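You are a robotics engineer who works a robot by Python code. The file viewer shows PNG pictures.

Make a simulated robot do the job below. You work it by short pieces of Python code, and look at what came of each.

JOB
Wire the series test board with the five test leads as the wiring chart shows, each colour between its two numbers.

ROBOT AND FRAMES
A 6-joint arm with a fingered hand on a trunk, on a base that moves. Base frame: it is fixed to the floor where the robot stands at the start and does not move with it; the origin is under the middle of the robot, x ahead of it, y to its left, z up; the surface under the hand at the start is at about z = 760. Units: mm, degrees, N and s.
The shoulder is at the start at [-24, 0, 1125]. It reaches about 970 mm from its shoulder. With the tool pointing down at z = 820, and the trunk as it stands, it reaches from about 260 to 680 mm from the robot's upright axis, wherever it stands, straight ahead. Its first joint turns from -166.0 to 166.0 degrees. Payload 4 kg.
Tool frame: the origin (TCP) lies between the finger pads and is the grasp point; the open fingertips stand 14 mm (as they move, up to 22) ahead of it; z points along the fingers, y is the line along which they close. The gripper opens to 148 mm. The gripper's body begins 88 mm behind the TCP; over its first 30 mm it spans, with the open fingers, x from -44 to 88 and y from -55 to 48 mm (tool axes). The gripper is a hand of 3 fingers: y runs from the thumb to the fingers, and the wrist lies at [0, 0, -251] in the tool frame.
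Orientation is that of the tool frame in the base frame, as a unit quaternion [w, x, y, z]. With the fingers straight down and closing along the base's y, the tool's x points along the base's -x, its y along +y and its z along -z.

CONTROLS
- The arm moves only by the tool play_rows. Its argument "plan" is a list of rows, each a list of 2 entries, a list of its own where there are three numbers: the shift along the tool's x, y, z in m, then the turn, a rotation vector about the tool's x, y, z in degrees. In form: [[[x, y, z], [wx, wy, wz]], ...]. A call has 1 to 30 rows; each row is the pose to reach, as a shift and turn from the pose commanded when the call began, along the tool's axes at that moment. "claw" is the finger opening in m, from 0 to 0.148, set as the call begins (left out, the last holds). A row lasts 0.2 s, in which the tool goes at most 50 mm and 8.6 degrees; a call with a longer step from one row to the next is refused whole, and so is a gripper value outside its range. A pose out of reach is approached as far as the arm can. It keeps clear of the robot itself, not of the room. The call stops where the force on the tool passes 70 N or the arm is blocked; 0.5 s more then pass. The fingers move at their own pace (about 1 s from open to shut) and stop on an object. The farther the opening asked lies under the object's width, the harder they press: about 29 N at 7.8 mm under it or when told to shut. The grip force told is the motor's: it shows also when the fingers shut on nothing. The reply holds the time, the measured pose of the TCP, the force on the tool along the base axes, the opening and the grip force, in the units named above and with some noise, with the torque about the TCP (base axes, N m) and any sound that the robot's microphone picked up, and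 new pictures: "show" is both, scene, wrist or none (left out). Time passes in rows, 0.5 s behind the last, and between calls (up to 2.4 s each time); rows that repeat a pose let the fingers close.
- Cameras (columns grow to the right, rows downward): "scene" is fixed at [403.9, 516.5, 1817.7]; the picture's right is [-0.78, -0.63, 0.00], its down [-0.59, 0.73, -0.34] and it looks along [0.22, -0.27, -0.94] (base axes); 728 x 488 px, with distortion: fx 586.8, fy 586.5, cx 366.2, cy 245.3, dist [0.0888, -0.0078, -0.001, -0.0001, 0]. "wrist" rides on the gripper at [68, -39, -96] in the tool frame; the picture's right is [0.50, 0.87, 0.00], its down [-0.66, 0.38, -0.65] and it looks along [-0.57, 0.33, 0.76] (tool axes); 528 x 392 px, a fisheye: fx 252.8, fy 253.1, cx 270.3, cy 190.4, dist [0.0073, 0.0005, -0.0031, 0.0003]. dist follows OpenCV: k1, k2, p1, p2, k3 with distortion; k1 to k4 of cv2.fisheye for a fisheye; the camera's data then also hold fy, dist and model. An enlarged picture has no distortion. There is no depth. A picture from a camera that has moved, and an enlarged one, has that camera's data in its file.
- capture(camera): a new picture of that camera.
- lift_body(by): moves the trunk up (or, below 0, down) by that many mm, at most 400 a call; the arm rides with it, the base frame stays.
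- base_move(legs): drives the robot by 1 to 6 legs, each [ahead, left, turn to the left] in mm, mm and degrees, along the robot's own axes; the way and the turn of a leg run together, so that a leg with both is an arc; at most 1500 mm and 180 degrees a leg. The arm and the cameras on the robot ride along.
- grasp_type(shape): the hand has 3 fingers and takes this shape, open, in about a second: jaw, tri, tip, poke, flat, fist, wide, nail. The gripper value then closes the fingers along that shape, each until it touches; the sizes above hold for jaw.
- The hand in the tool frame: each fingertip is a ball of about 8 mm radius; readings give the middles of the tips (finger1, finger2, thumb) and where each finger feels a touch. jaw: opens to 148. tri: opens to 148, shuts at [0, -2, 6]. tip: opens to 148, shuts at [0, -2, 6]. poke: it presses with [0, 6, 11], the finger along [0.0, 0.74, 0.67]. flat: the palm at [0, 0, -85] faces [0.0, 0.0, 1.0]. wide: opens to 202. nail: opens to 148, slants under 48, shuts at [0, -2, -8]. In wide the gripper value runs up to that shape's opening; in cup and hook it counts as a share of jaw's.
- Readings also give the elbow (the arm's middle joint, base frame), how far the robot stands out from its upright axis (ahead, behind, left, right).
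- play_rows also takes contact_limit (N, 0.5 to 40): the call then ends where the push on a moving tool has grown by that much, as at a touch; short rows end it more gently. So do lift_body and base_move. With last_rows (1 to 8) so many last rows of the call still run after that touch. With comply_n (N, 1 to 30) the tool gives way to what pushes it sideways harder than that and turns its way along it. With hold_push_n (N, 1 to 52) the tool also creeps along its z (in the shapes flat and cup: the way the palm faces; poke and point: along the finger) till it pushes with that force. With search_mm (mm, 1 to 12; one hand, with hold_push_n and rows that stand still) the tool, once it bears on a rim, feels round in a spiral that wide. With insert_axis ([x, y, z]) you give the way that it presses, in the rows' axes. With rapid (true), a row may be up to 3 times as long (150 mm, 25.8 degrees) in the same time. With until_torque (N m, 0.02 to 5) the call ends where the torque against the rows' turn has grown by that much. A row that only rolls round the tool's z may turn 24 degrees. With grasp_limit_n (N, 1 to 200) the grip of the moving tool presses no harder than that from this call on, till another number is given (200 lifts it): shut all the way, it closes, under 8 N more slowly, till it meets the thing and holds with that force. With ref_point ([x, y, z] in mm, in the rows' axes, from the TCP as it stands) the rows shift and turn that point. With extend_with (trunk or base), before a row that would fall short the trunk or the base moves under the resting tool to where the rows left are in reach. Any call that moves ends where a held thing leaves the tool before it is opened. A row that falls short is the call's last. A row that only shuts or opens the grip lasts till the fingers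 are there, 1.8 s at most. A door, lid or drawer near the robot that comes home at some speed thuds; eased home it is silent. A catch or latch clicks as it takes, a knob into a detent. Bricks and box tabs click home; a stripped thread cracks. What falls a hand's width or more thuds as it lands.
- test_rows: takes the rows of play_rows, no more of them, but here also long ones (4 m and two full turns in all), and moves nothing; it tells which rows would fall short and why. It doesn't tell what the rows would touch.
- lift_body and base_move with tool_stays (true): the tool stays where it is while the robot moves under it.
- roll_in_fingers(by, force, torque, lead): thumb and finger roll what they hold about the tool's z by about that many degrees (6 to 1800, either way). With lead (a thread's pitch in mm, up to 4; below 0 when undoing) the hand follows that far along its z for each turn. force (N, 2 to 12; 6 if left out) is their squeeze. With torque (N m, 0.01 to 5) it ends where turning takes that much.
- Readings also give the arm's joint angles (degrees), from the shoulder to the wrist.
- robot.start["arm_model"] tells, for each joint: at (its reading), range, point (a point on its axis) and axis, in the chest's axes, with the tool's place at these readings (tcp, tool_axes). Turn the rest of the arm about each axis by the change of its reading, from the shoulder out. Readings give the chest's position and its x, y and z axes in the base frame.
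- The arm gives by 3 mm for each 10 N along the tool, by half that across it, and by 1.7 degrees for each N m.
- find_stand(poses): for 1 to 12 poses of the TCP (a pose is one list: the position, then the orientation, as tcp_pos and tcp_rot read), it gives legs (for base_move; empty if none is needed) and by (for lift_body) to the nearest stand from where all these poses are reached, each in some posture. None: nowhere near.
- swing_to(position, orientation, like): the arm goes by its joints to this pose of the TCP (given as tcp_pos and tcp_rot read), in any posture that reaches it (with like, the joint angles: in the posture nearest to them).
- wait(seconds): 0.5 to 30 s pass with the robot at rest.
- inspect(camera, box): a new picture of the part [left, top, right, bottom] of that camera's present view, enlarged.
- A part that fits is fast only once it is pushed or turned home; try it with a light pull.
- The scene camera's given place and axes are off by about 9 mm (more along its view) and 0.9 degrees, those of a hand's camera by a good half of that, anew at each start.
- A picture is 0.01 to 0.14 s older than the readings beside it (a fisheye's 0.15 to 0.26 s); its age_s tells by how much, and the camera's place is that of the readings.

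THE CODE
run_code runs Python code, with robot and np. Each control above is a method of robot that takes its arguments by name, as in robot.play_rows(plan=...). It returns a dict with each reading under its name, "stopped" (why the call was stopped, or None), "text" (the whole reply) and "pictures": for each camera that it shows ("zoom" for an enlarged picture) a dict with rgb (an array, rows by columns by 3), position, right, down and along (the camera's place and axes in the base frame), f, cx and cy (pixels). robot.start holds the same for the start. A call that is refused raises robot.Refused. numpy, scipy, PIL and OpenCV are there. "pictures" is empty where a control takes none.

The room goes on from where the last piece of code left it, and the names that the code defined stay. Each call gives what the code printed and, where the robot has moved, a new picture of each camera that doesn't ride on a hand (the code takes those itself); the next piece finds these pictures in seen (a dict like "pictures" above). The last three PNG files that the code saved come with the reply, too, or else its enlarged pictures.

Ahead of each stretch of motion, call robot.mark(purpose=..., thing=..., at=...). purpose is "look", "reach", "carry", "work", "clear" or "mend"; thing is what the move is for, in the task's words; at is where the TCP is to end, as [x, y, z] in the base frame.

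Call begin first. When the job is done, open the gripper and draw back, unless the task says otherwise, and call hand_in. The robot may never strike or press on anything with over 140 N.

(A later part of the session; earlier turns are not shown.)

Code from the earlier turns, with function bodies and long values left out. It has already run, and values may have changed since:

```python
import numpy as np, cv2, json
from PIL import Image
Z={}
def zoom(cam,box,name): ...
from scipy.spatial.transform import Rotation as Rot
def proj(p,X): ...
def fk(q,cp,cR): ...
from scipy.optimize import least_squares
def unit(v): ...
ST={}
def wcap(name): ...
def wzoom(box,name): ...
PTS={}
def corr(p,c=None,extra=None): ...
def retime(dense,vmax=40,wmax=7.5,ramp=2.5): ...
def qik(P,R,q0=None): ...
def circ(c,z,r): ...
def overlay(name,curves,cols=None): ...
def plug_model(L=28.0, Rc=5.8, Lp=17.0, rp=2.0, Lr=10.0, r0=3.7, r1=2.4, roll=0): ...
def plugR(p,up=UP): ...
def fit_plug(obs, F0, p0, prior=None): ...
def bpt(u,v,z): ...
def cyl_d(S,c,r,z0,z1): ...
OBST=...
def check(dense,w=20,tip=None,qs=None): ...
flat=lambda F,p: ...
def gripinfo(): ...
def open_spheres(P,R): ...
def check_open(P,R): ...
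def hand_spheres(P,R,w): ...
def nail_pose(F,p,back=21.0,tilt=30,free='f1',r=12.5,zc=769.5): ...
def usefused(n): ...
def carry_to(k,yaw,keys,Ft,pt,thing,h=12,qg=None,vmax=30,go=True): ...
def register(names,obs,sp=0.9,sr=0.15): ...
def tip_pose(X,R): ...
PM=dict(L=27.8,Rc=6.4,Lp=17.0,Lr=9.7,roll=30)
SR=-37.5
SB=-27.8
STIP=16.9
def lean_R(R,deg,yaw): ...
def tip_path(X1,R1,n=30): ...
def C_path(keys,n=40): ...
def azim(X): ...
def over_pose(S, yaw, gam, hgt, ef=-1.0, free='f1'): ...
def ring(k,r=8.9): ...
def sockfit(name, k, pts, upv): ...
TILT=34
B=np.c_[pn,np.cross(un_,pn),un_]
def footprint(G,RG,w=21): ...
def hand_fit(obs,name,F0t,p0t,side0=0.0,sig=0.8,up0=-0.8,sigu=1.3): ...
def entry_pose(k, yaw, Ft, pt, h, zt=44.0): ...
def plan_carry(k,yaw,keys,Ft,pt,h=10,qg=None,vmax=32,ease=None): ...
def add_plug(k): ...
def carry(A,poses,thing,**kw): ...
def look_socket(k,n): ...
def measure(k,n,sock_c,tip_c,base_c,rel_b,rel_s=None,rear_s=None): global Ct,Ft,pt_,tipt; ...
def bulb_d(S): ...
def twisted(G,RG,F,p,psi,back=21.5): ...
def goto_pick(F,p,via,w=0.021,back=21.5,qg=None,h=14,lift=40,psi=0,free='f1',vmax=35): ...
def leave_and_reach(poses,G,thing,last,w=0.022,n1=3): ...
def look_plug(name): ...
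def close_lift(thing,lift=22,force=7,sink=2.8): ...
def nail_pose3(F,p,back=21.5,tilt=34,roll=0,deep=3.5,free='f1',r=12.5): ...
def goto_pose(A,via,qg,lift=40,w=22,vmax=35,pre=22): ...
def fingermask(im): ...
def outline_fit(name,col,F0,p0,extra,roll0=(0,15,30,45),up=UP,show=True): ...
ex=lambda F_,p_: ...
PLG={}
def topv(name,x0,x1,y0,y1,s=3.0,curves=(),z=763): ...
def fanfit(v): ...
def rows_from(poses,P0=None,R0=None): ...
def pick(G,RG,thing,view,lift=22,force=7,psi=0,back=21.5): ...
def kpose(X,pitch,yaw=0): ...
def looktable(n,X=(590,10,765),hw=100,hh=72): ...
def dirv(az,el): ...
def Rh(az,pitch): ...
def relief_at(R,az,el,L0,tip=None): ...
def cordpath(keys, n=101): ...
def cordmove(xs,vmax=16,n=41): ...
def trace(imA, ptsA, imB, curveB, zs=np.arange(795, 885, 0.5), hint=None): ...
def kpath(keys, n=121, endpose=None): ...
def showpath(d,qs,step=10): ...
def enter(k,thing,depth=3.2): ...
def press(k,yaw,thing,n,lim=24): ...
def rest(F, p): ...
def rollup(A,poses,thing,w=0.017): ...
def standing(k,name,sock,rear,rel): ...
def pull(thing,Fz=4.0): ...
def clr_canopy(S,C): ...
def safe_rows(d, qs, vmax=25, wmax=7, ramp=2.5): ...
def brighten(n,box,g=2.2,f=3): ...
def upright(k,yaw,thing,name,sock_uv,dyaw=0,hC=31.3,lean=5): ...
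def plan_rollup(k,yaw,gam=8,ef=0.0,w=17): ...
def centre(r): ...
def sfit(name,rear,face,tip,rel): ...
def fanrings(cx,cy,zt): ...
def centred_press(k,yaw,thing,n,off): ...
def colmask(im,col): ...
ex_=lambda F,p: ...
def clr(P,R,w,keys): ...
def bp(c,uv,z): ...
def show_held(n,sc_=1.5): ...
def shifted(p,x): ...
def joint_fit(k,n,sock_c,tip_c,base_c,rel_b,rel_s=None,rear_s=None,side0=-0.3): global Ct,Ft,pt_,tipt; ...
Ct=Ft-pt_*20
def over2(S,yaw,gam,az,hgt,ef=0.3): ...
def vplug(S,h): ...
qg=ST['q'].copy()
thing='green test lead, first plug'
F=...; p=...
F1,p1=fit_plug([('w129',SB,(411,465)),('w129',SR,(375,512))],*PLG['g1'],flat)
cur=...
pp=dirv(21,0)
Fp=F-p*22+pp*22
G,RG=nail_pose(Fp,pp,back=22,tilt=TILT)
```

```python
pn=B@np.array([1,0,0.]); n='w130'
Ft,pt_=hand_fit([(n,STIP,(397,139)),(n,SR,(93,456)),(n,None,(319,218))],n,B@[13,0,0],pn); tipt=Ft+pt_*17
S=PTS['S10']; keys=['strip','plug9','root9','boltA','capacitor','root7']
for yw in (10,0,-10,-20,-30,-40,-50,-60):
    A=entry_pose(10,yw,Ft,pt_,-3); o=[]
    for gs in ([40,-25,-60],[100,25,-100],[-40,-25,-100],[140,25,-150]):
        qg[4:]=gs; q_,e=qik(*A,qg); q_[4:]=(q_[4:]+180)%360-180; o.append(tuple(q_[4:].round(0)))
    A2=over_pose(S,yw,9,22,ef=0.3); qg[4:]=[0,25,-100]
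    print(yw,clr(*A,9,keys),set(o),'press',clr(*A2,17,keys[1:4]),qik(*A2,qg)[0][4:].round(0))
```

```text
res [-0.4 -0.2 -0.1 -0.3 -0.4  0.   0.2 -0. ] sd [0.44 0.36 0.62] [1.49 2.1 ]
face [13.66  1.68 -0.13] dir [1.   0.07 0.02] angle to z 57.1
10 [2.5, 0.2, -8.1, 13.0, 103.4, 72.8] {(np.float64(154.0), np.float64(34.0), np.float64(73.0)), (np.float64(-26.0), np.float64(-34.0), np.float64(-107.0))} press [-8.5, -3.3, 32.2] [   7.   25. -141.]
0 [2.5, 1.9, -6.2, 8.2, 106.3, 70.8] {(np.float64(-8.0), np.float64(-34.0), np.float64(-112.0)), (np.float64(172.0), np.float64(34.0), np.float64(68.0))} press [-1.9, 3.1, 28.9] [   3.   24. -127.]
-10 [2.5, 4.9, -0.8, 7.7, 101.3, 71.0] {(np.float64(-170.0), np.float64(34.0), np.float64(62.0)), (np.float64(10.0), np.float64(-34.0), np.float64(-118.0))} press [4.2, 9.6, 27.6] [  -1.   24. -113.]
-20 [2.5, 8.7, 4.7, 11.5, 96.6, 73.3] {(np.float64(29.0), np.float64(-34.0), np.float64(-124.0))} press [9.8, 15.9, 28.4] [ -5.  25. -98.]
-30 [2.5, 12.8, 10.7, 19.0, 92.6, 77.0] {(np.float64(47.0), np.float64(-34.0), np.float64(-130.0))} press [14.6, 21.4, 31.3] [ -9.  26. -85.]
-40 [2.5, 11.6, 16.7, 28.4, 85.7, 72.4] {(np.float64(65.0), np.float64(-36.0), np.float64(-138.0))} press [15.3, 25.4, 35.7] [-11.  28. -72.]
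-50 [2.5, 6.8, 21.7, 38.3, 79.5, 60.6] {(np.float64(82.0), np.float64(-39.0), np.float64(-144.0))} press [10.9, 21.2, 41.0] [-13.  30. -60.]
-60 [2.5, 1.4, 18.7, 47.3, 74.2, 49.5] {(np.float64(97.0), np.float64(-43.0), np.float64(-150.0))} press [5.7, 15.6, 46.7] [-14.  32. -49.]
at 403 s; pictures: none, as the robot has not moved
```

```python
k=10; yaw=-33
A=entry_pose(k,yaw,Ft,pt_,16); qg[4:]=[50,-34,-131]; qe,e=qik(*A,qg); print(A[0],qe,e)
q0=ST['q'][4:].copy(); P0=ST['P'].copy(); dq=qe[4:]-q0
keys=[(0,q0,P0),(0.2,q0+dq*[0.12,0.2,0.15],P0+[8,22,48]),(0.42,q0+dq*[0.5,0.58,0.5],[660,115,900]),(0.62,q0+dq*[0.85,0.9,0.85],[645,165,940]),(0.82,qe[4:],[A[0][0]+12,A[0][1]-3,900]),(1,qe[4:],A[0])]
d,qs=kpath(keys,121,A); showpath(d,qs); check(d,6,tipt,qs)
g1r=PLG['g1'][0]-PLG['g1'][1]*37
print([round(float(np.linalg.norm(P+R@(Ft-pt_*38)-g1r))) for P,R in d[::10]])
poses=safe_rows(d,qs,22,6.5,2.5)
```

```text
[585.52 186.66 845.87] [  -6.46   40.51    0.    115.78   54.94  -33.49 -135.13] 2.622464519928636e-13
0 [642.  47. 787.] [ 24.  54.   0.  88.  80.  27. -57.] pin az 25.0 g [ 0. -0. -1.]
10 [645.  55. 806.] [ 22.  51.   0.  90.  79.  23. -60.] pin az 28.0 g [ 0.03  0.09 -1.  ]
20 [648.  65. 827.] [ 20.  48.   0.  93.  78.  17. -66.] pin az 34.0 g [ 0.09  0.23 -0.97]
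30 [653.  78. 850.] [ 16.  44.   0.  95.  75.  10. -73.] pin az 41.0 g [ 0.18  0.38 -0.91]
40 [657.  95. 876.] [ 12.  40.   0.  98.  72.   1. -84.] pin az 50.0 g [ 0.34  0.53 -0.78]
50 [660. 114. 899.] [  7.  37.   0. 101.  68.  -8. -96.] pin az 58.0 g [ 0.53  0.6  -0.6 ]
60 [657. 137. 921.] [   2.   35.    0.  105.   64.  -17. -108.] pin az 65.0 g [ 0.72  0.57 -0.4 ]
70 [649. 158. 938.] [  -2.   33.    0.  109.   60.  -25. -120.] pin az 72.0 g [ 0.87  0.44 -0.23]
80 [636. 171. 936.] [  -4.   32.    0.  112.   57.  -30. -127.] pin az 81.0 g [ 0.94  0.31 -0.15]
90 [612. 180. 918.] [  -5.   33.    0.  116.   56.  -33. -133.] pin az 108.0 g [ 0.98  0.17 -0.14]
100 [596. 184. 897.] [  -6.   35.    0.  118.   55.  -33. -135.] pin az 132.0 g [ 0.98  0.11 -0.16]
110 [589. 186. 873.] [  -6.   37.    0.  117.   55.  -33. -135.] pin az 141.0 g [ 0.98  0.08 -0.18]
120 [586. 187. 846.] [  -6.   41.    0.  116.   55.  -33. -135.] pin az 147.0 g [ 0.98  0.06 -0.21]
clear: {'table': (20.3, 0.0), 'strip': (13.9, 1.0), 'fan': (12.5, 0.14), 'boltA': (34.8, 1.0), 'plug9': (14.4, 0.98), 'root9': (17.3, 0.92)}
[50, 63, 83, 109, 142, 177, 212, 244, 254, 251, 242, 231, 218]
24 rows, least |q6| 1.6 would fall short: row 9 (row 9: the arm can't take that pose from this posture; short by 4.0 mm and 3.0 degrees; another posture of the arm reaches the last pose; with extend_with the robot looks for a place from which the rows are in reach)
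at 403 s; pictures: scene
```

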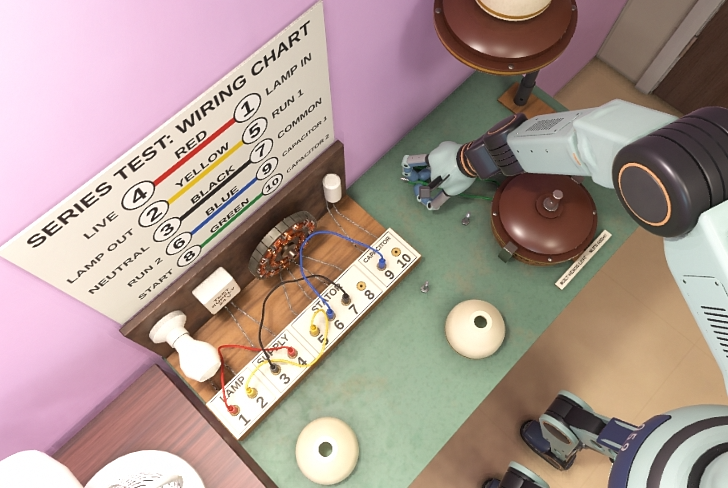

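```python
for P_ in ([650,100,850],[655,130,900]):
  for az,pit in ((40,0),(60,0),(80,-10),(90,-20),(100,-30),(110,-45),(125,-60)):
    qg[4:]=[50,20,-80]; q_,e=qik(np.array(P_,float),Rh(az,pit),qg); print(P_,az,pit,q_.round(0))
```

```text
[650, 100, 850] 40 0 [ 22.  49.   0.  84.  60.  38. -50.]
[650, 100, 850] 60 0 [ 24.  55.   0.  71.  48.  54. -55.]
[650, 100, 850] 80 -10 [ 20.  60.   0.  57.  29.  64. -55.]
[650, 100, 850] 90 -20 [ 17.  59.   0.  55.  17.  64. -55.]
[650, 100, 850] 100 -30 [ 13.  57.   0.  59.   6.  59. -56.]
[650, 100, 850] 110 -45 [  8.  52.   0.  70. -12.  46. -50.]
[650, 100, 850] 125 -60 [  4.  47.   0.  84. -41.  30. -35.]
[655, 130, 900] 40 0 [ 20.  43.   0.  87.  57.  38. -44.]
[655, 130, 900] 60 0 [ 21.  49.   0.  74.  47.  54. -51.]
[655, 130, 900] 80 -10 [ 18.  54.   0.  59.  29.  66. -51.]
[655, 130, 900] 90 -20 [ 14.  54.   0.  57.  17.  66. -52.]
[655, 130, 900] 100 -30 [ 10.  52.   0.  59.   6.  63. -53.]
[655, 130, 900] 110 -45 [  5.  47.   0.  69. -12.  52. -48.]
[655, 130, 900] 125 -60 [  1.  42.   0.  84. -37.  36. -38.]
at 403 s; pictures: none, as the robot has not moved
```

```python
keys=[(0,q0,P0),(0.2,[78,15,-62],P0+[9,28,40]),(0.42,[70,-12,-82],[660,118,895]),(0.62,[60,-29,-120],[645,165,938]),(0.82,qe[4:],[A[0][0]+12,A[0][1]-3,900]),(1,qe[4:],A[0])]
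d,qs=kpath(keys,121,A); showpath(d,qs); check(d,6,tipt,qs)
poses=safe_rows(d,qs,24,7,2.5)
```

```text
0 [642.  47. 787.] [ 24.  54.   0.  88.  80.  27. -57.] pin az 25.0 g [ 0. -0. -1.]
10 [646.  58. 802.] [ 22.  52.   0.  90.  79.  23. -58.] pin az 26.0 g [ 0.02  0.06 -1.  ]
20 [649.  70. 819.] [ 19.  49.   0.  92.  78.  18. -61.] pin az 29.0 g [ 0.06  0.16 -0.98]
30 [653.  84. 841.] [ 16.  45.   0.  95.  77.  10. -65.] pin az 33.0 g [ 0.13  0.3  -0.94]
40 [658. 100. 869.] [ 11.  41.   0.  98.  74.  -1. -72.] pin az 39.0 g [ 0.25  0.49 -0.83]
50 [660. 117. 894.] [  6.  38.   0. 101.  70. -12. -82.] pin az 45.0 g [ 0.41  0.62 -0.67]
60 [657. 138. 917.] [  1.  36.   0. 105.  66. -20. -97.] pin az 54.0 g [ 0.63  0.64 -0.45]
70 [649. 159. 936.] [  -2.   34.    0.  109.   61.  -27. -115.] pin az 65.0 g [ 0.84  0.5  -0.24]
80 [636. 171. 935.] [  -4.   33.    0.  112.   58.  -31. -125.] pin az 76.0 g [ 0.93  0.34 -0.15]
90 [612. 180. 918.] [  -6.   33.    0.  116.   56.  -33. -133.] pin az 106.0 g [ 0.97  0.18 -0.14]
100 [596. 184. 897.] [  -6.   35.    0.  118.   55.  -33. -135.] pin az 132.0 g [ 0.98  0.11 -0.16]
110 [589. 186. 874.] [  -6.   37.    0.  117.   55.  -33. -135.] pin az 141.0 g [ 0.98  0.08 -0.18]
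120 [586. 187. 846.] [  -6.   41.    0.  116.   55.  -33. -135.] pin az 147.0 g [ 0.98  0.06 -0.21]
clear: {'table': (20.3, 0.0), 'strip': (13.9, 1.0), 'capacitor': (30.3, 0.39), 'fan': (13.5, 0.04), 'boltA': (34.8, 1.0), 'plug9': (14.4, 0.99), 'root9': (17.3, 0.92)}
25 rows, least |q6| 2.3 would fall short: row 7 (row 7: the arm can't take that pose from this posture; short by 8.0 mm and 4.0 degrees; another posture of the arm reaches the last pose; with extend_with the robot looks for a place from which the rows are in reach)
at 403 s; pictures: scene
```

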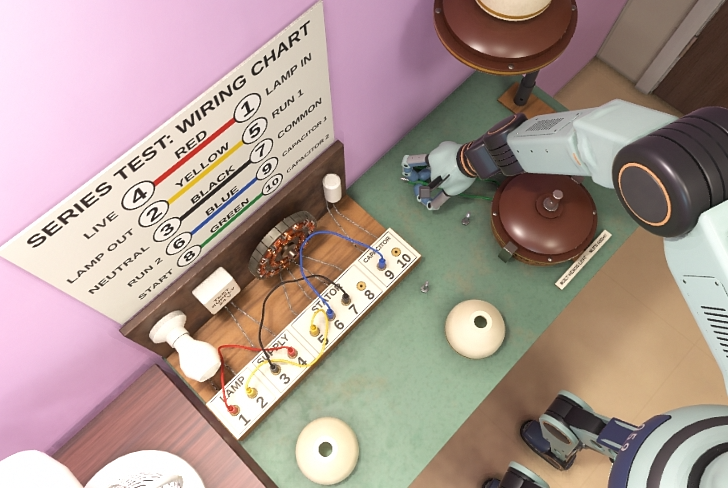

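```python
def jdet(q):
    P_,R_,_=fk(q,ST['cp'],ST['cR']); J=[]
    for j in (0,1,3,4,5,6):
        qq=q.copy(); qq[j]+=0.01; P2,R2,_=fk(qq,ST['cp'],ST['cR']); J.append(np.r_[(P2-P_)/10,np.degrees(Rot.from_matrix(R2@R_.T).as_rotvec())]/0.01)
    return np.linalg.det(np.array(J))
print([(round(q_[5]),round(jdet(q_),3)) for q_ in qs[25:55:3]])
def try_rows(d,qs,vs=(20,22,24,26,28,30,33),ws=(7,8),rs=(2.5,2)):
    Ps=np.array([x[0] for x in d]); Rs=Rot.from_matrix([x[1] for x in d]); out=[]
    for v in vs:
        for w in ws:
            for rp in rs:
                ps=retime(d,vmax=v,wmax=w,ramp=rp)
                q6=[qs[np.argmin(np.linalg.norm(Ps-P,axis=1)+3*np.degrees((Rs.inv()*Rot.from_matrix(R)).magnitude()))][5] for P,R in ps]
                t=robot.test_rows(plan=rows_from(ps[:30]))['text'].split('\n')[0]; near=[round(float(x),1) for x in q6 if abs(x)<8]
                print(v,w,rp,len(ps),near,t[:70]); out.append((v,w,rp,'every row' in t,ps))
    return out
cands=try_rows(d,qs,rs=(2.5,))
```

```text
[(14, np.float64(0.093)), (12, np.float64(0.077)), (9, np.float64(0.058)), (6, np.float64(0.037)), (2, np.float64(0.015)), (-1, np.float64(-0.008)), (-5, np.float64(-0.029)), (-8, np.float64(-0.049)), (-11, np.float64(-0.067)), (-13, np.float64(-0.082))]
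20 7 2.5 26 [3.5, -1.2, -4.6] would fall short: row 7 (row 7: the arm can't take that pose from this
20 8 2.5 24 [7.9, 2.3, -2.3, -6.8] would fall short: row 7 (row 7: the arm can't take that pose from this
22 7 2.5 26 [7.9, 3.5, -1.2, -4.6] would fall short: row 7 (row 7: the arm can't take that pose from this
22 8 2.5 24 [6.9, 2.3, -2.3, -7.8] every row is in reach
24 7 2.5 25 [7.9, 2.3, -1.2, -5.7] would fall short: row 7 (row 7: the arm can't take that pose from this
24 8 2.5 23 [5.8, 1.2, -4.6] would fall short: row 7 (row 7: the arm can't take that pose from this
26 7 2.5 25 [7.9, 2.3, -1.2, -5.7] would fall short: row 7 (row 7: the arm can't take that pose from this
26 8 2.5 23 [5.8, 1.2, -4.6] would fall short: row 7 (row 7: the arm can't take that pose from this
28 7 2.5 25 [7.9, 3.5, -1.2, -5.7] every row is in reach
28 8 2.5 23 [5.8, 1.2, -4.6] would fall short: row 7 (row 7: the arm can't take that pose from this
30 7 2.5 25 [7.9, 3.5, -1.2, -5.7] would fall short: row 7 (row 7: the arm can't take that pose from this
30 8 2.5 22 [4.6, 0.0, -5.7] every row is in reach
33 7 2.5 24 [6.9, 2.3, -2.3, -6.8] would fall short: row 7 (row 7: the arm can't take that pose from this
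33 8 2.5 22 [4.6, 0.0, -4.6] every row is in reach
at 403 s; pictures: scene
```

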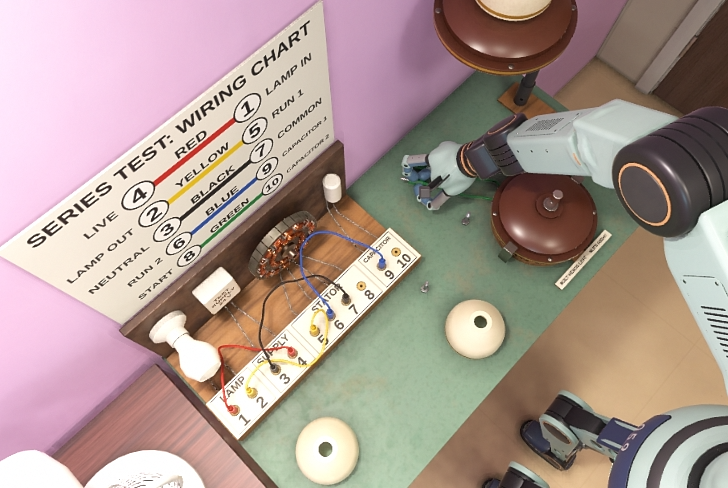

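```python
poses=[c_[4] for c_ in cands if c_[0]==22 and c_[1]==8][0]
print(robot.test_rows(plan=rows_from(poses))['text'].split('\n')[0])
r=carry(A,poses,thing)
look_socket(10,131)
```

```text
every row is in reach
time: 407.8 | tcp_pos: [586.0, 187.0, 846.2] | tcp_rot: [0.332, 0.063, 0.924, -0.181] | ft_force: [-0.6, -0.7, 0.3] | wrist_torque: [0.05, 0.02, -0.02] | width: 11.6 | grip_force: 7.1 | fingertips: [[9.9, 5.9, -9.0], [-11.2, 6.2, -7.9], [-0.4, -14.1, -8.7]] | touch: [[6.1, 0.7, -1.7], [-10.5, -0.1, -3.0], [-4.0, -9.5, -4.0]] | joint angles: [-6.3, 40.6, 0.0, 116.1, 53.4, -34.0, -133.5] | joints allow a turn about the tool's z of: [300.0, -40.0]
tips [[4.5, -0.2, 13.9], [-9.9, -11.0, 2.9], [-11.0, 12.0, 3.1]] touch [[3.7, 2.4, 4.6], [-9.3, -5.2, -2.6], [-9.0, 6.2, -1.3]]
off [0.48 0.34 0.33]
w131b socket predicted at [454.  47.]
w131c socket predicted at [365. 182.]
at 408 s; pictures: scene, w131b.png, w131c.png, s131.png
```

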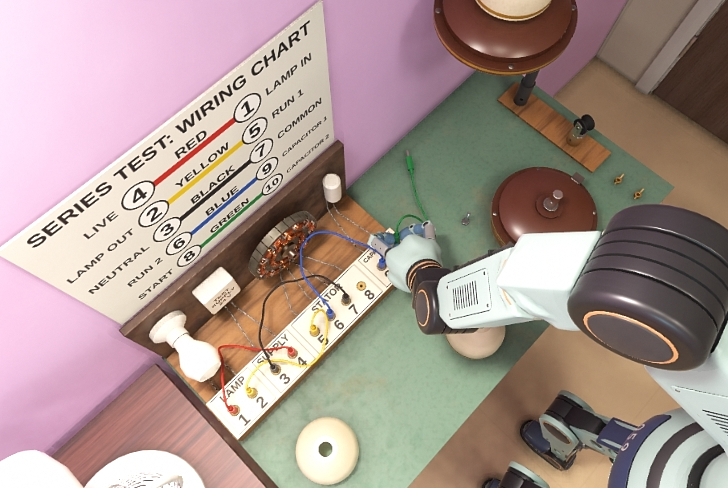

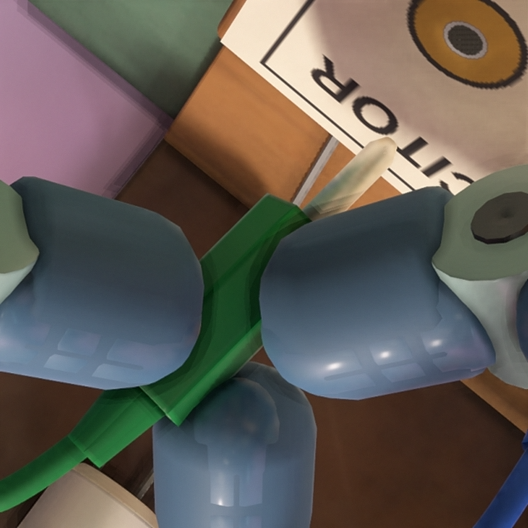

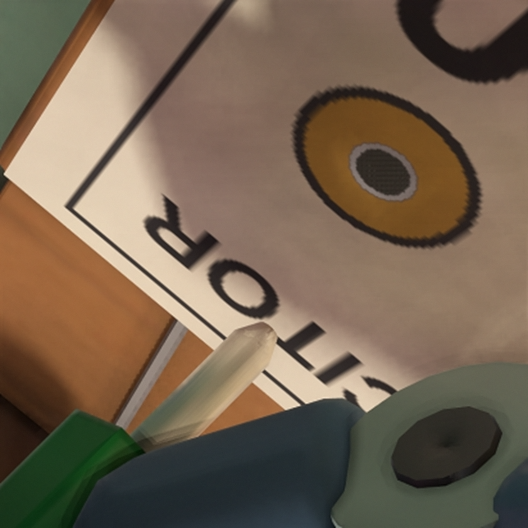

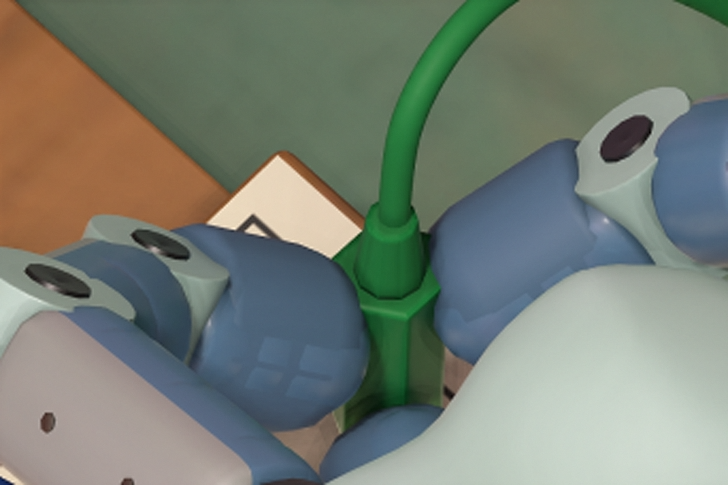

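```python
a_=np.array
joint_fit(10,131,a_((383,172)),a_((265,334)),a_((156,446)),a_((85,451)),a_((393,222)),a_((388,273)),side0=0.4)
def show_held(n,k):
    p=Z[n]; F_=p['P']+p['R']@Ft; p_=p['R']@pt_
    return overlay(n,[F_+c@plugR(p_,up=np.array([1.,0,0])).T for c in plug_model(**PM)]+[circ(PTS['S%d'%k],PTS['S%d'%k][2],8)],[(255,0,255)])
p=Z['w131br']; F_=p['P']+p['R']@Ft; p_=p['R']@pt_
im=overlay('s131',[F_+c@plugR(p_,up=np.array([1.,0,0])).T for c in plug_model(**PM)],[(255,0,255)])
Image.fromarray(np.hstack([cv2.resize(im,(792,528)),show_held('w131br',10),show_held('w131cr',10)])).save('fit.png')
```

```text
x [ 0.48 -0.63  1.4  -0.01 -0.03 -0.   13.52  1.14 -1.35  0.01 -0.03] 
res [-0.4  0.2  0.3  0.2  0.4  0.1  0.1 -0.3 -0.8 -0.2  1.2  0.9  0.1  0.3  0.5 -0.7  1.6 -0.1 -0.2 -0. ]
tip-S [ 2.57  0.19 17.24] sd [0.92 0.27 0.58] dir [-0.11  0.14 -0.98]
at 408 s; pictures: fit.png
```

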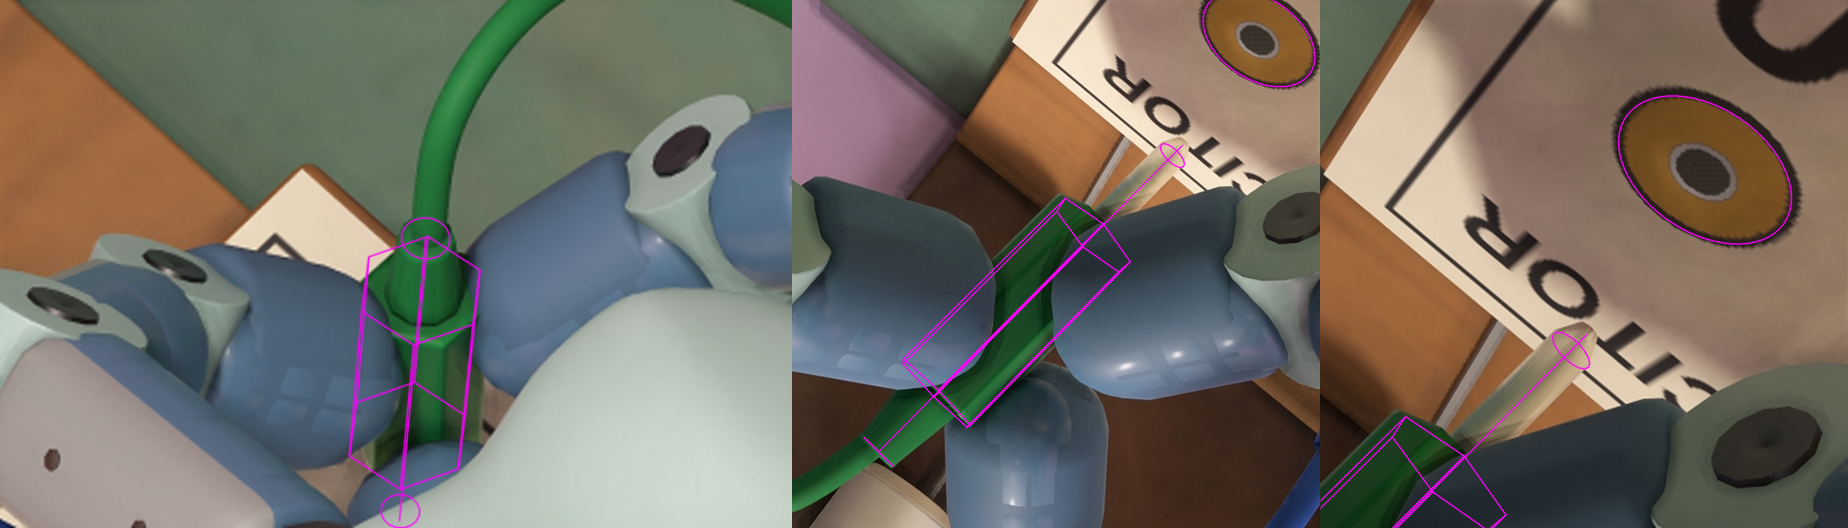

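```python
def joint_fit(k,n,sock_c,tip_c,base_c,rel_b,rel_s=None,rear_s=None,side0=-0.3,ax_s=None):
    global Ft,pt_,tipt,Ct
    b,c,s_='w%sb'%n,'w%sc'%n,'s%s'%n; S=PTS['S%d'%k]
    def un(x):
        pb,pc=shifted(Z[b],x),shifted(Z[c],x); Ft_=B@x[6:9]; p_=B@unit(np.array([1,x[9],x[10]])); return pb,pc,Ft_,p_
    for key in ('P','R'): Z[c][key]=Z[b][key].copy()
    def lat(c_,F_,pw,uv):
        a,b_=proj(c_,[F_-pw*20,F_+pw*15]); d=unit(b_-a); return d[0]*(uv[1]-a[1])-d[1]*(uv[0]-a[0])
    def res(x):
        pb,pc,Ft_,p_=un(x); cb,cc=corr(pb),corr(pc); F_=pb['P']+pb['R']@Ft_; pw=pb['R']@p_
        o=[(proj(cc,S)[0]-sock_c)/2,(proj(cc,F_+pw*STIP)[0]-tip_c)/3,(proj(cb,F_+pw*SR)[0]-rel_b)/3,[lat(cc,F_,pw,base_c)/4]]
        if rel_s is not None:
            cs=corr(Z[s_]); e1=proj(cs,F_+pw*SR)[0]-rel_s; e2=proj(cs,F_+pw*SB)[0]-rear_s; o+= [(e1+e2)/2/6,(e1-e2)/2.5]
            if ax_s is not None: o.append([(lat(cs,F_,pw,ax_s)-lat(cs,F_,pw,rear_s))/3])
        s=(-9-x[6]); o.append([(x[7]+s*x[9]-side0)/0.5,(x[8]+s*x[10]+0.8)/1.5,x[9]/0.05])
        o+= [x[:3]/0.9,x[3:6]/0.15]
        return np.concatenate(o)
    s=least_squares(res,np.r_[np.zeros(6),Ft@B,(pt_@B)[1:]]); pb,pc,Ft,pt_=un(s.x); Z[b+'r']=pb; Z[c+'r']=pc; tipt=Ft+pt_*17; Ct=Ft-pt_*22; usefused(b+'r')
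    cov=np.linalg.inv(s.jac.T@s.jac)
    def tipw(x): pb,pc,Ft_,p_=un(x); return pb['P']+pb['R']@(Ft_+p_*17)
    J=np.array([(tipw(s.x+1e-4*e)-tipw(s.x))/1e-4 for e in np.eye(11)]).T
    print('x',s.x.round(2),'\nres',s.fun.round(1)); print('tip-S',tipw(s.x)-S,'sd',np.sqrt(np.diag(J@cov@J.T)).round(2),'dir',ST['R']@pt_)
joint_fit(10,131,a_((383,172)),a_((265,334)),a_((156,446)),a_((85,451)),a_((392.5,222)),a_((390,273)),side0=0.4,ax_s=a_((393,415)))
```

```text
x [-0.02 -0.63  1.75 -0.05 -0.02  0.01 13.07  1.6  -0.69  0.05  0.01] 
res [-0.6  0.3  0.7 -0.7 -0.2  1.2  0.2 -0.9 -1.5 -0.8  0.4 -1.6  0.4 -0.   0.9 -0.  -0.7  1.9 -0.4 -0.1  0. ]
tip-S [ 0.5   0.02 18.24] sd [0.75 0.27 0.54] dir [-0.16  0.14 -0.98]
at 408 s; pictures: none, as the robot has not moved
```

```python
ST['P']=ST['P']+np.array([0.4,0,-0.3])
enter(10,thing)
wzoom([280,110,340,170],'w132c')
```

```text
time: 410.6 | tcp_pos: [583.5, 187.3, 825.5] | tcp_rot: [0.332, 0.063, 0.924, -0.181] | ft_force: [0.0, -0.3, 0.3] | wrist_torque: [0.05, 0.01, 0.01] | width: 11.1 | grip_force: 7.2 | fingertips: [[7.1, 4.0, -12.2], [-10.6, 7.1, -7.1], [-0.4, -14.1, -8.7]] | touch: [-, [-10.0, 0.0, -2.4], [-3.8, -8.3, -4.3]] | joint angles: [-6.4, 43.4, 0.0, 115.4, 50.9, -35.3, -130.5] | joints allow a turn about the tool's z of: [300.0, -40.0] | stopped in row 10: the force on the tool changed by as much as was asked; the commanded pose now lies on the row's line, as far along as the tool got
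tips [[-0.1, 0.1, 14.7], [-8.6, -11.4, 2.7], [-11.0, 12.0, 3.1]] touch [None, [-8.5, -5.0, -2.9], [-8.6, 5.3, -0.6]]
tip-S [-0.77  0.54 -3.99]
at 411 s; pictures: scene, w132c.png
```

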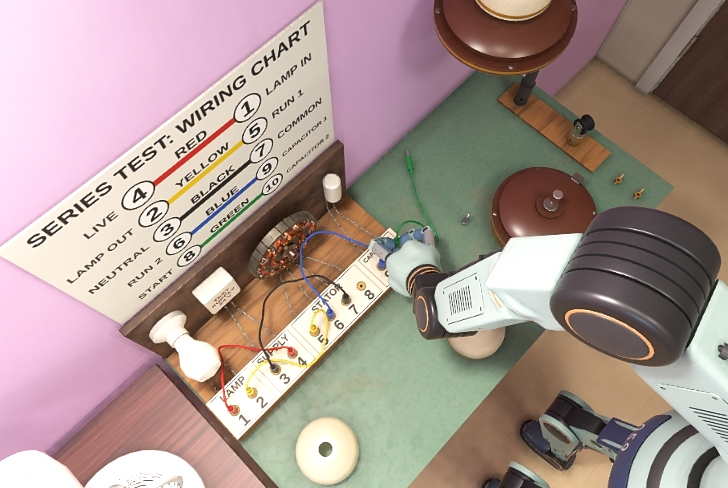

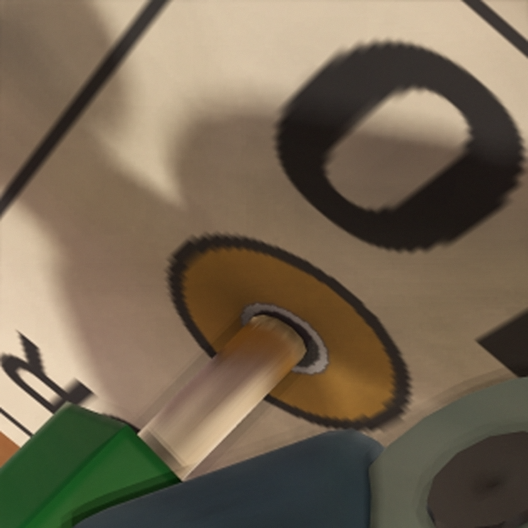

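```python
S=PTS['S10']
upright(10,-33,thing,'w132c',(285,339),dyaw=0,hC=31.3,lean=8)
wzoom([225,110,345,240],'w133')
rings=[circ(PTS[k_],799.9,8) for k_ in ('S8','S9','S10','S7')]
b=overlay('w133',vplug(S,9.5)+rings,[(255,0,255)]); Image.fromarray(b).resize((792,792)).save('fit.png')
```

```text
reg [-0.14 -0.97 -0.35 -0.01  0.    0.  ] [-0.06 -0.1 ]
C-S [ 4.92 -5.12 35.01]
clear: {'strip': (2.9, 0.0), 'base': (24.9, 0.0), 'boltA': (20.0, 0.0), 'plug9': (5.6, 1.0), 'root9': (5.5, 1.0)}
time: 412.6 | tcp_pos: [579.2, 192.4, 824.2] | tcp_rot: [0.28, 0.066, 0.945, -0.154] | ft_force: [0.4, -0.6, -0.3] | wrist_torque: [0.03, -0.05, 0.0] | width: 8.0 | grip_force: 6.8 | fingertips: [[5.7, 3.0, -12.3], [-10.2, 9.7, -7.6], [0.6, -12.1, -7.6]] | touch: [-, [-8.6, 2.3, -2.4], [-4.6, -8.4, -3.4]] | joint angles: [-5.3, 41.5, 0.0, 113.4, 60.3, -26.1, -140.9] | joints allow a turn about the tool's z of: [310.0, -30.0] | stopped in row 7: the force on the tool changed by as much as was asked; the commanded pose now lies on the row's line, as far along as the tool got
tips [[-1.5, 0.3, 13.8], [-7.6, -13.5, 4.1], [-8.8, 10.8, 3.2]] touch [None, [-6.6, -6.3, -1.5], [-8.7, 5.0, -1.8]]
C-S [ 1.94 -0.29 32.47]
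at 413 s; pictures: scene, w133.png, fit.png
```

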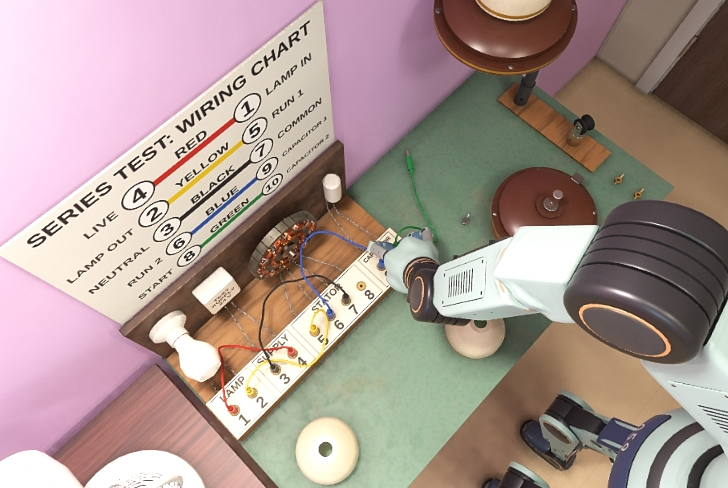

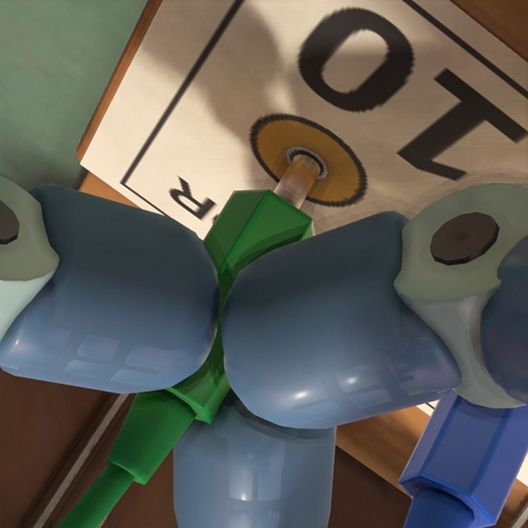

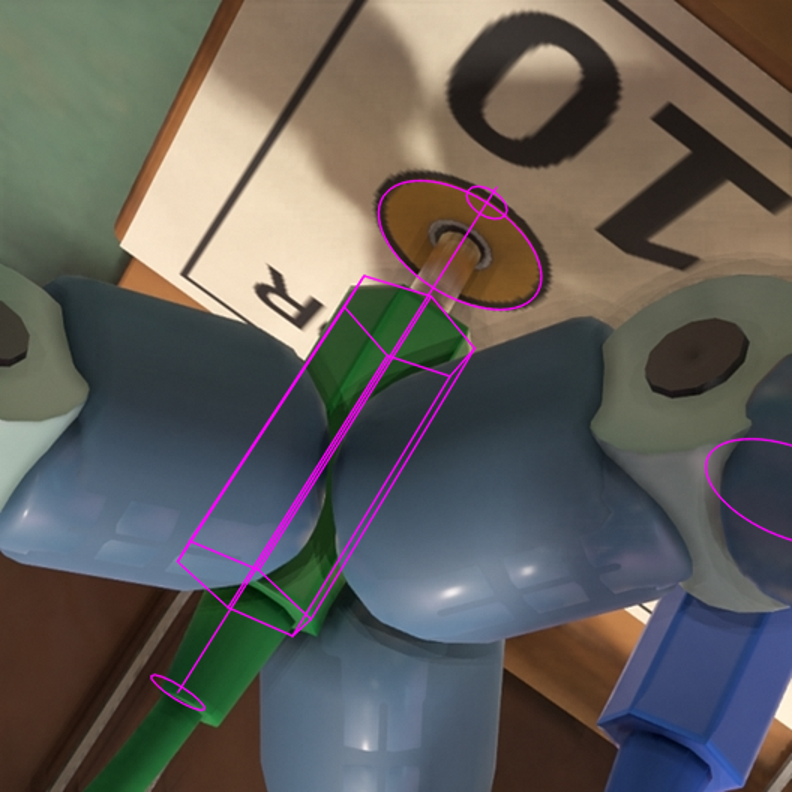

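```python
register(['w133'],[('w133','S10',(307,163))]); usefused('w133r')
A,poses=plan_rollup(10,-30,9,ef=0.0)
```

```text
reg [ 0.14 -0.09  0.21 -0.   -0.    0.  ] [-0.05  0.04]
[  2.39  43.02   0.    94.71  -8.53  26.94 -85.  ] 0.0
clear: {'strip': (1.9, 0.0), 'base': (23.9, 0.0), 'boltA': (23.6, 0.0), 'plug9': (8.2, 0.0), 'root9': (10.2, 0.0)}
clear: {'strip': (8.3, 0.0), 'base': (30.3, 0.0), 'boltA': (33.2, 0.0), 'plug9': (13.9, 0.0), 'root9': (20.1, 0.0)}
9 rows, least |q6| 4.0 every row is in reach
at 413 s; pictures: scene
```

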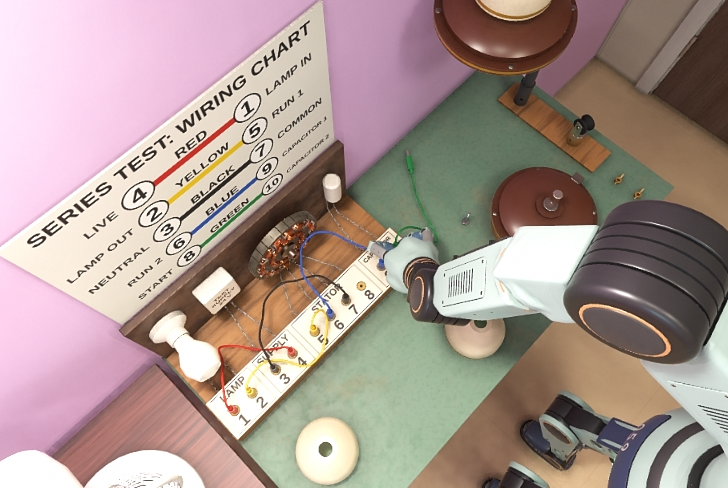

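```python
rollup(A,poses,thing)
wzoom([225,110,345,240],'w134'); print(proj(corr(Z['w134']),S),ST['q'])
b=overlay('w134',vplug(S,9.5)+rings,[(255,0,255)]); Image.fromarray(b).resize((792,792)).save('fit.png')
```

```text
rolled [-0.63  0.47  0.45] None [-0.1, 0.0, -0.9] [[14.3, 8.1, -7.9], [-15.3, 7.0, -7.8], [-0.2, -16.3, -7.9]] None
[[255.71 196.41]] [  2.5  43.    0.   94.6  -8.1  27.4 -85.5]
at 415 s; pictures: scene, w134.png, fit.png
```

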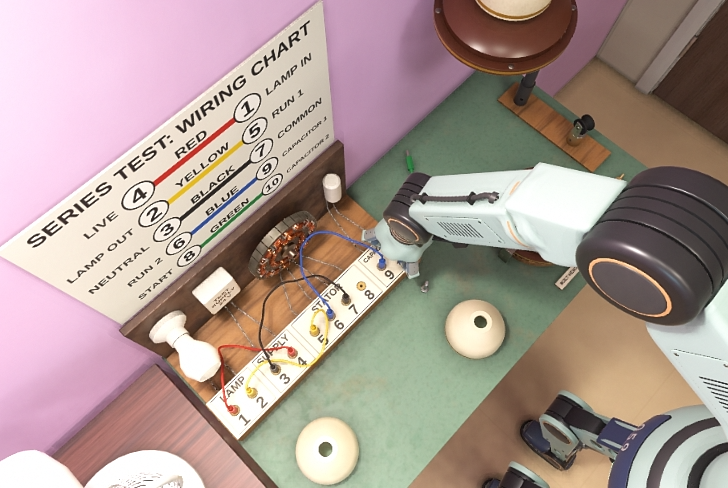

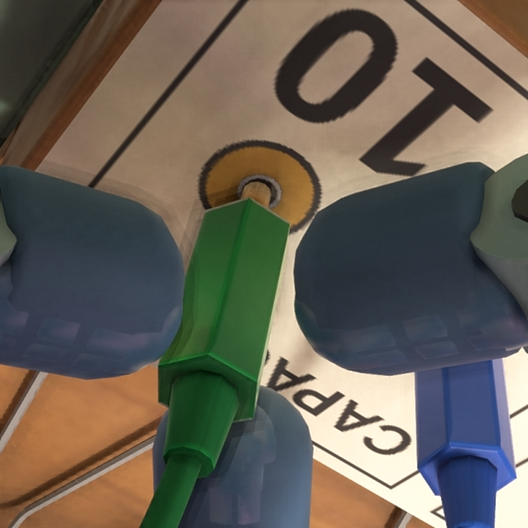

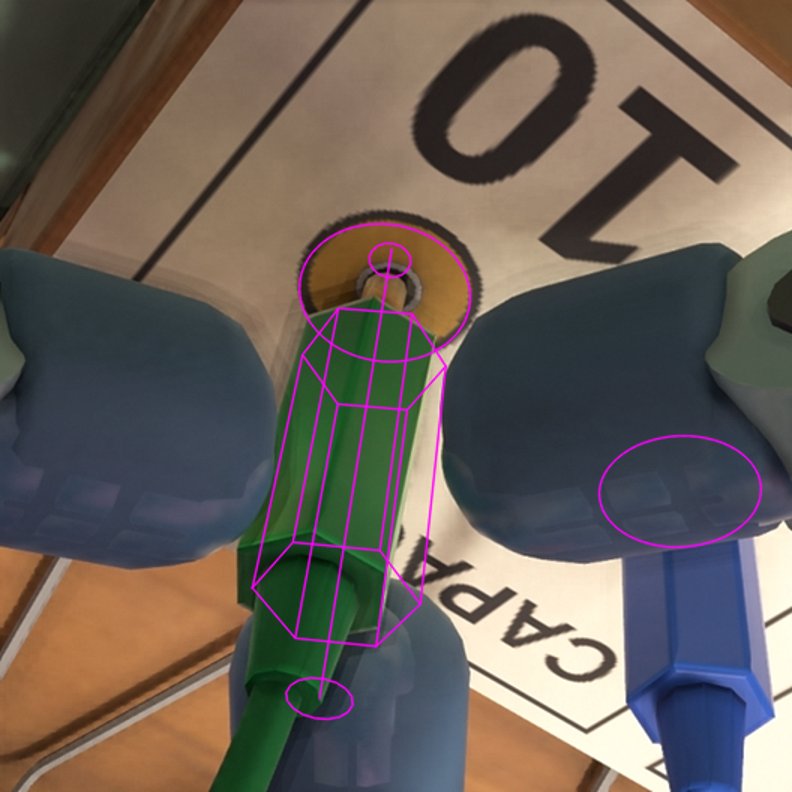

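```python
off=standing(10,'w134',(260,192),(208,388),(188,463)); usefused('w134r')
if np.linalg.norm(off)<4.5:
    r=centred_press(10,-30,thing,135,off*0.8)
```

```text
reg [ 0.67 -0.21  0.4  -0.   -0.01 -0.  ] [-0.15  0.15]
res [-0.5  1.5  0.4 -1.3  0.  -0.1 -0. ] sd [0.37 0.33 0.79] [0.73 1.45]
face h 9.3 lean [ 2.8 -2.7] off-centre tool [-1.8 -1.8] world [ 1.8 -1.8  0.4] along f1 -2.5
grip 7.1 [-0.7, 1.0, -0.6] centre [-0.7  0.6 11.5]
to upright [-2.15  0.96  0.  ]
grip 25.7 [-2.4, 0.2, 0.6] [[10.2, 6.8, -8.1], [-10.2, 6.7, -9.2], [-0.5, -9.7, -8.9]]
time: 421.3 | tcp_pos: [579.3, 188.5, 813.2] | tcp_rot: [0.069, 0.0, 0.997, -0.038] | ft_force: [0.4, -1.3, 21.5] | wrist_torque: [0.07, 0.05, 0.0] | width: 7.0 | grip_force: 26.3 | fingertips: [[9.9, 6.2, -8.7], [-10.2, 6.7, -9.2], [-0.5, -9.7, -8.9]] | touch: [[4.8, 3.3, -1.5], [-6.3, 3.4, -5.5], [0.1, -5.0, -6.4]] | joint angles: [2.5, 44.3, 0.0, 94.5, -8.2, 25.8, -85.4] | joints allow a turn about the tool's z of: [260.0, -80.0] | heard: snap
went [ -0.1  -0.5 -11. ] above panel 13.348560851611865
at 421 s; pictures: scene, w135.png
```

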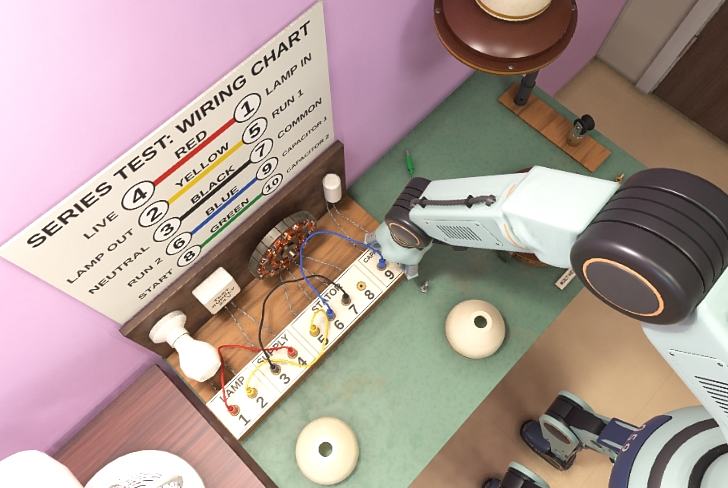

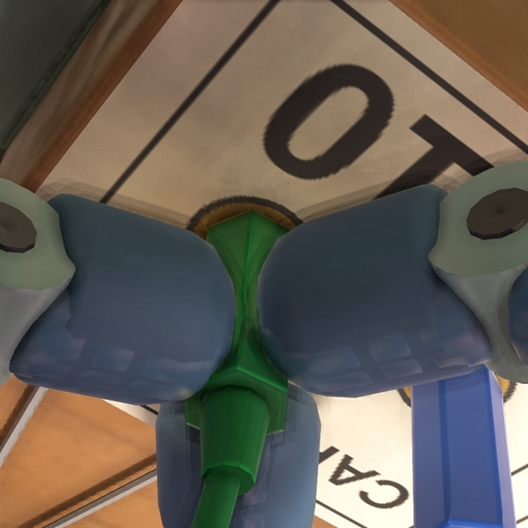

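```python
pull(thing,3.5); add_plug(10); OBST['root10']=lambda S:cyl_d(S,PTS['S10'],2.0,838,856)
zoom('scene',[380,140,440,190],'s136'); wcap('w136f')
```

```text
pull 17.0 [2.4, 0.9, -4.1] moved [0.  1.7 2.6] 25.2 ['mean force: [3.24, -0.59, -4.32]']
at 422 s; pictures: scene, s136.png, w136f.png
```

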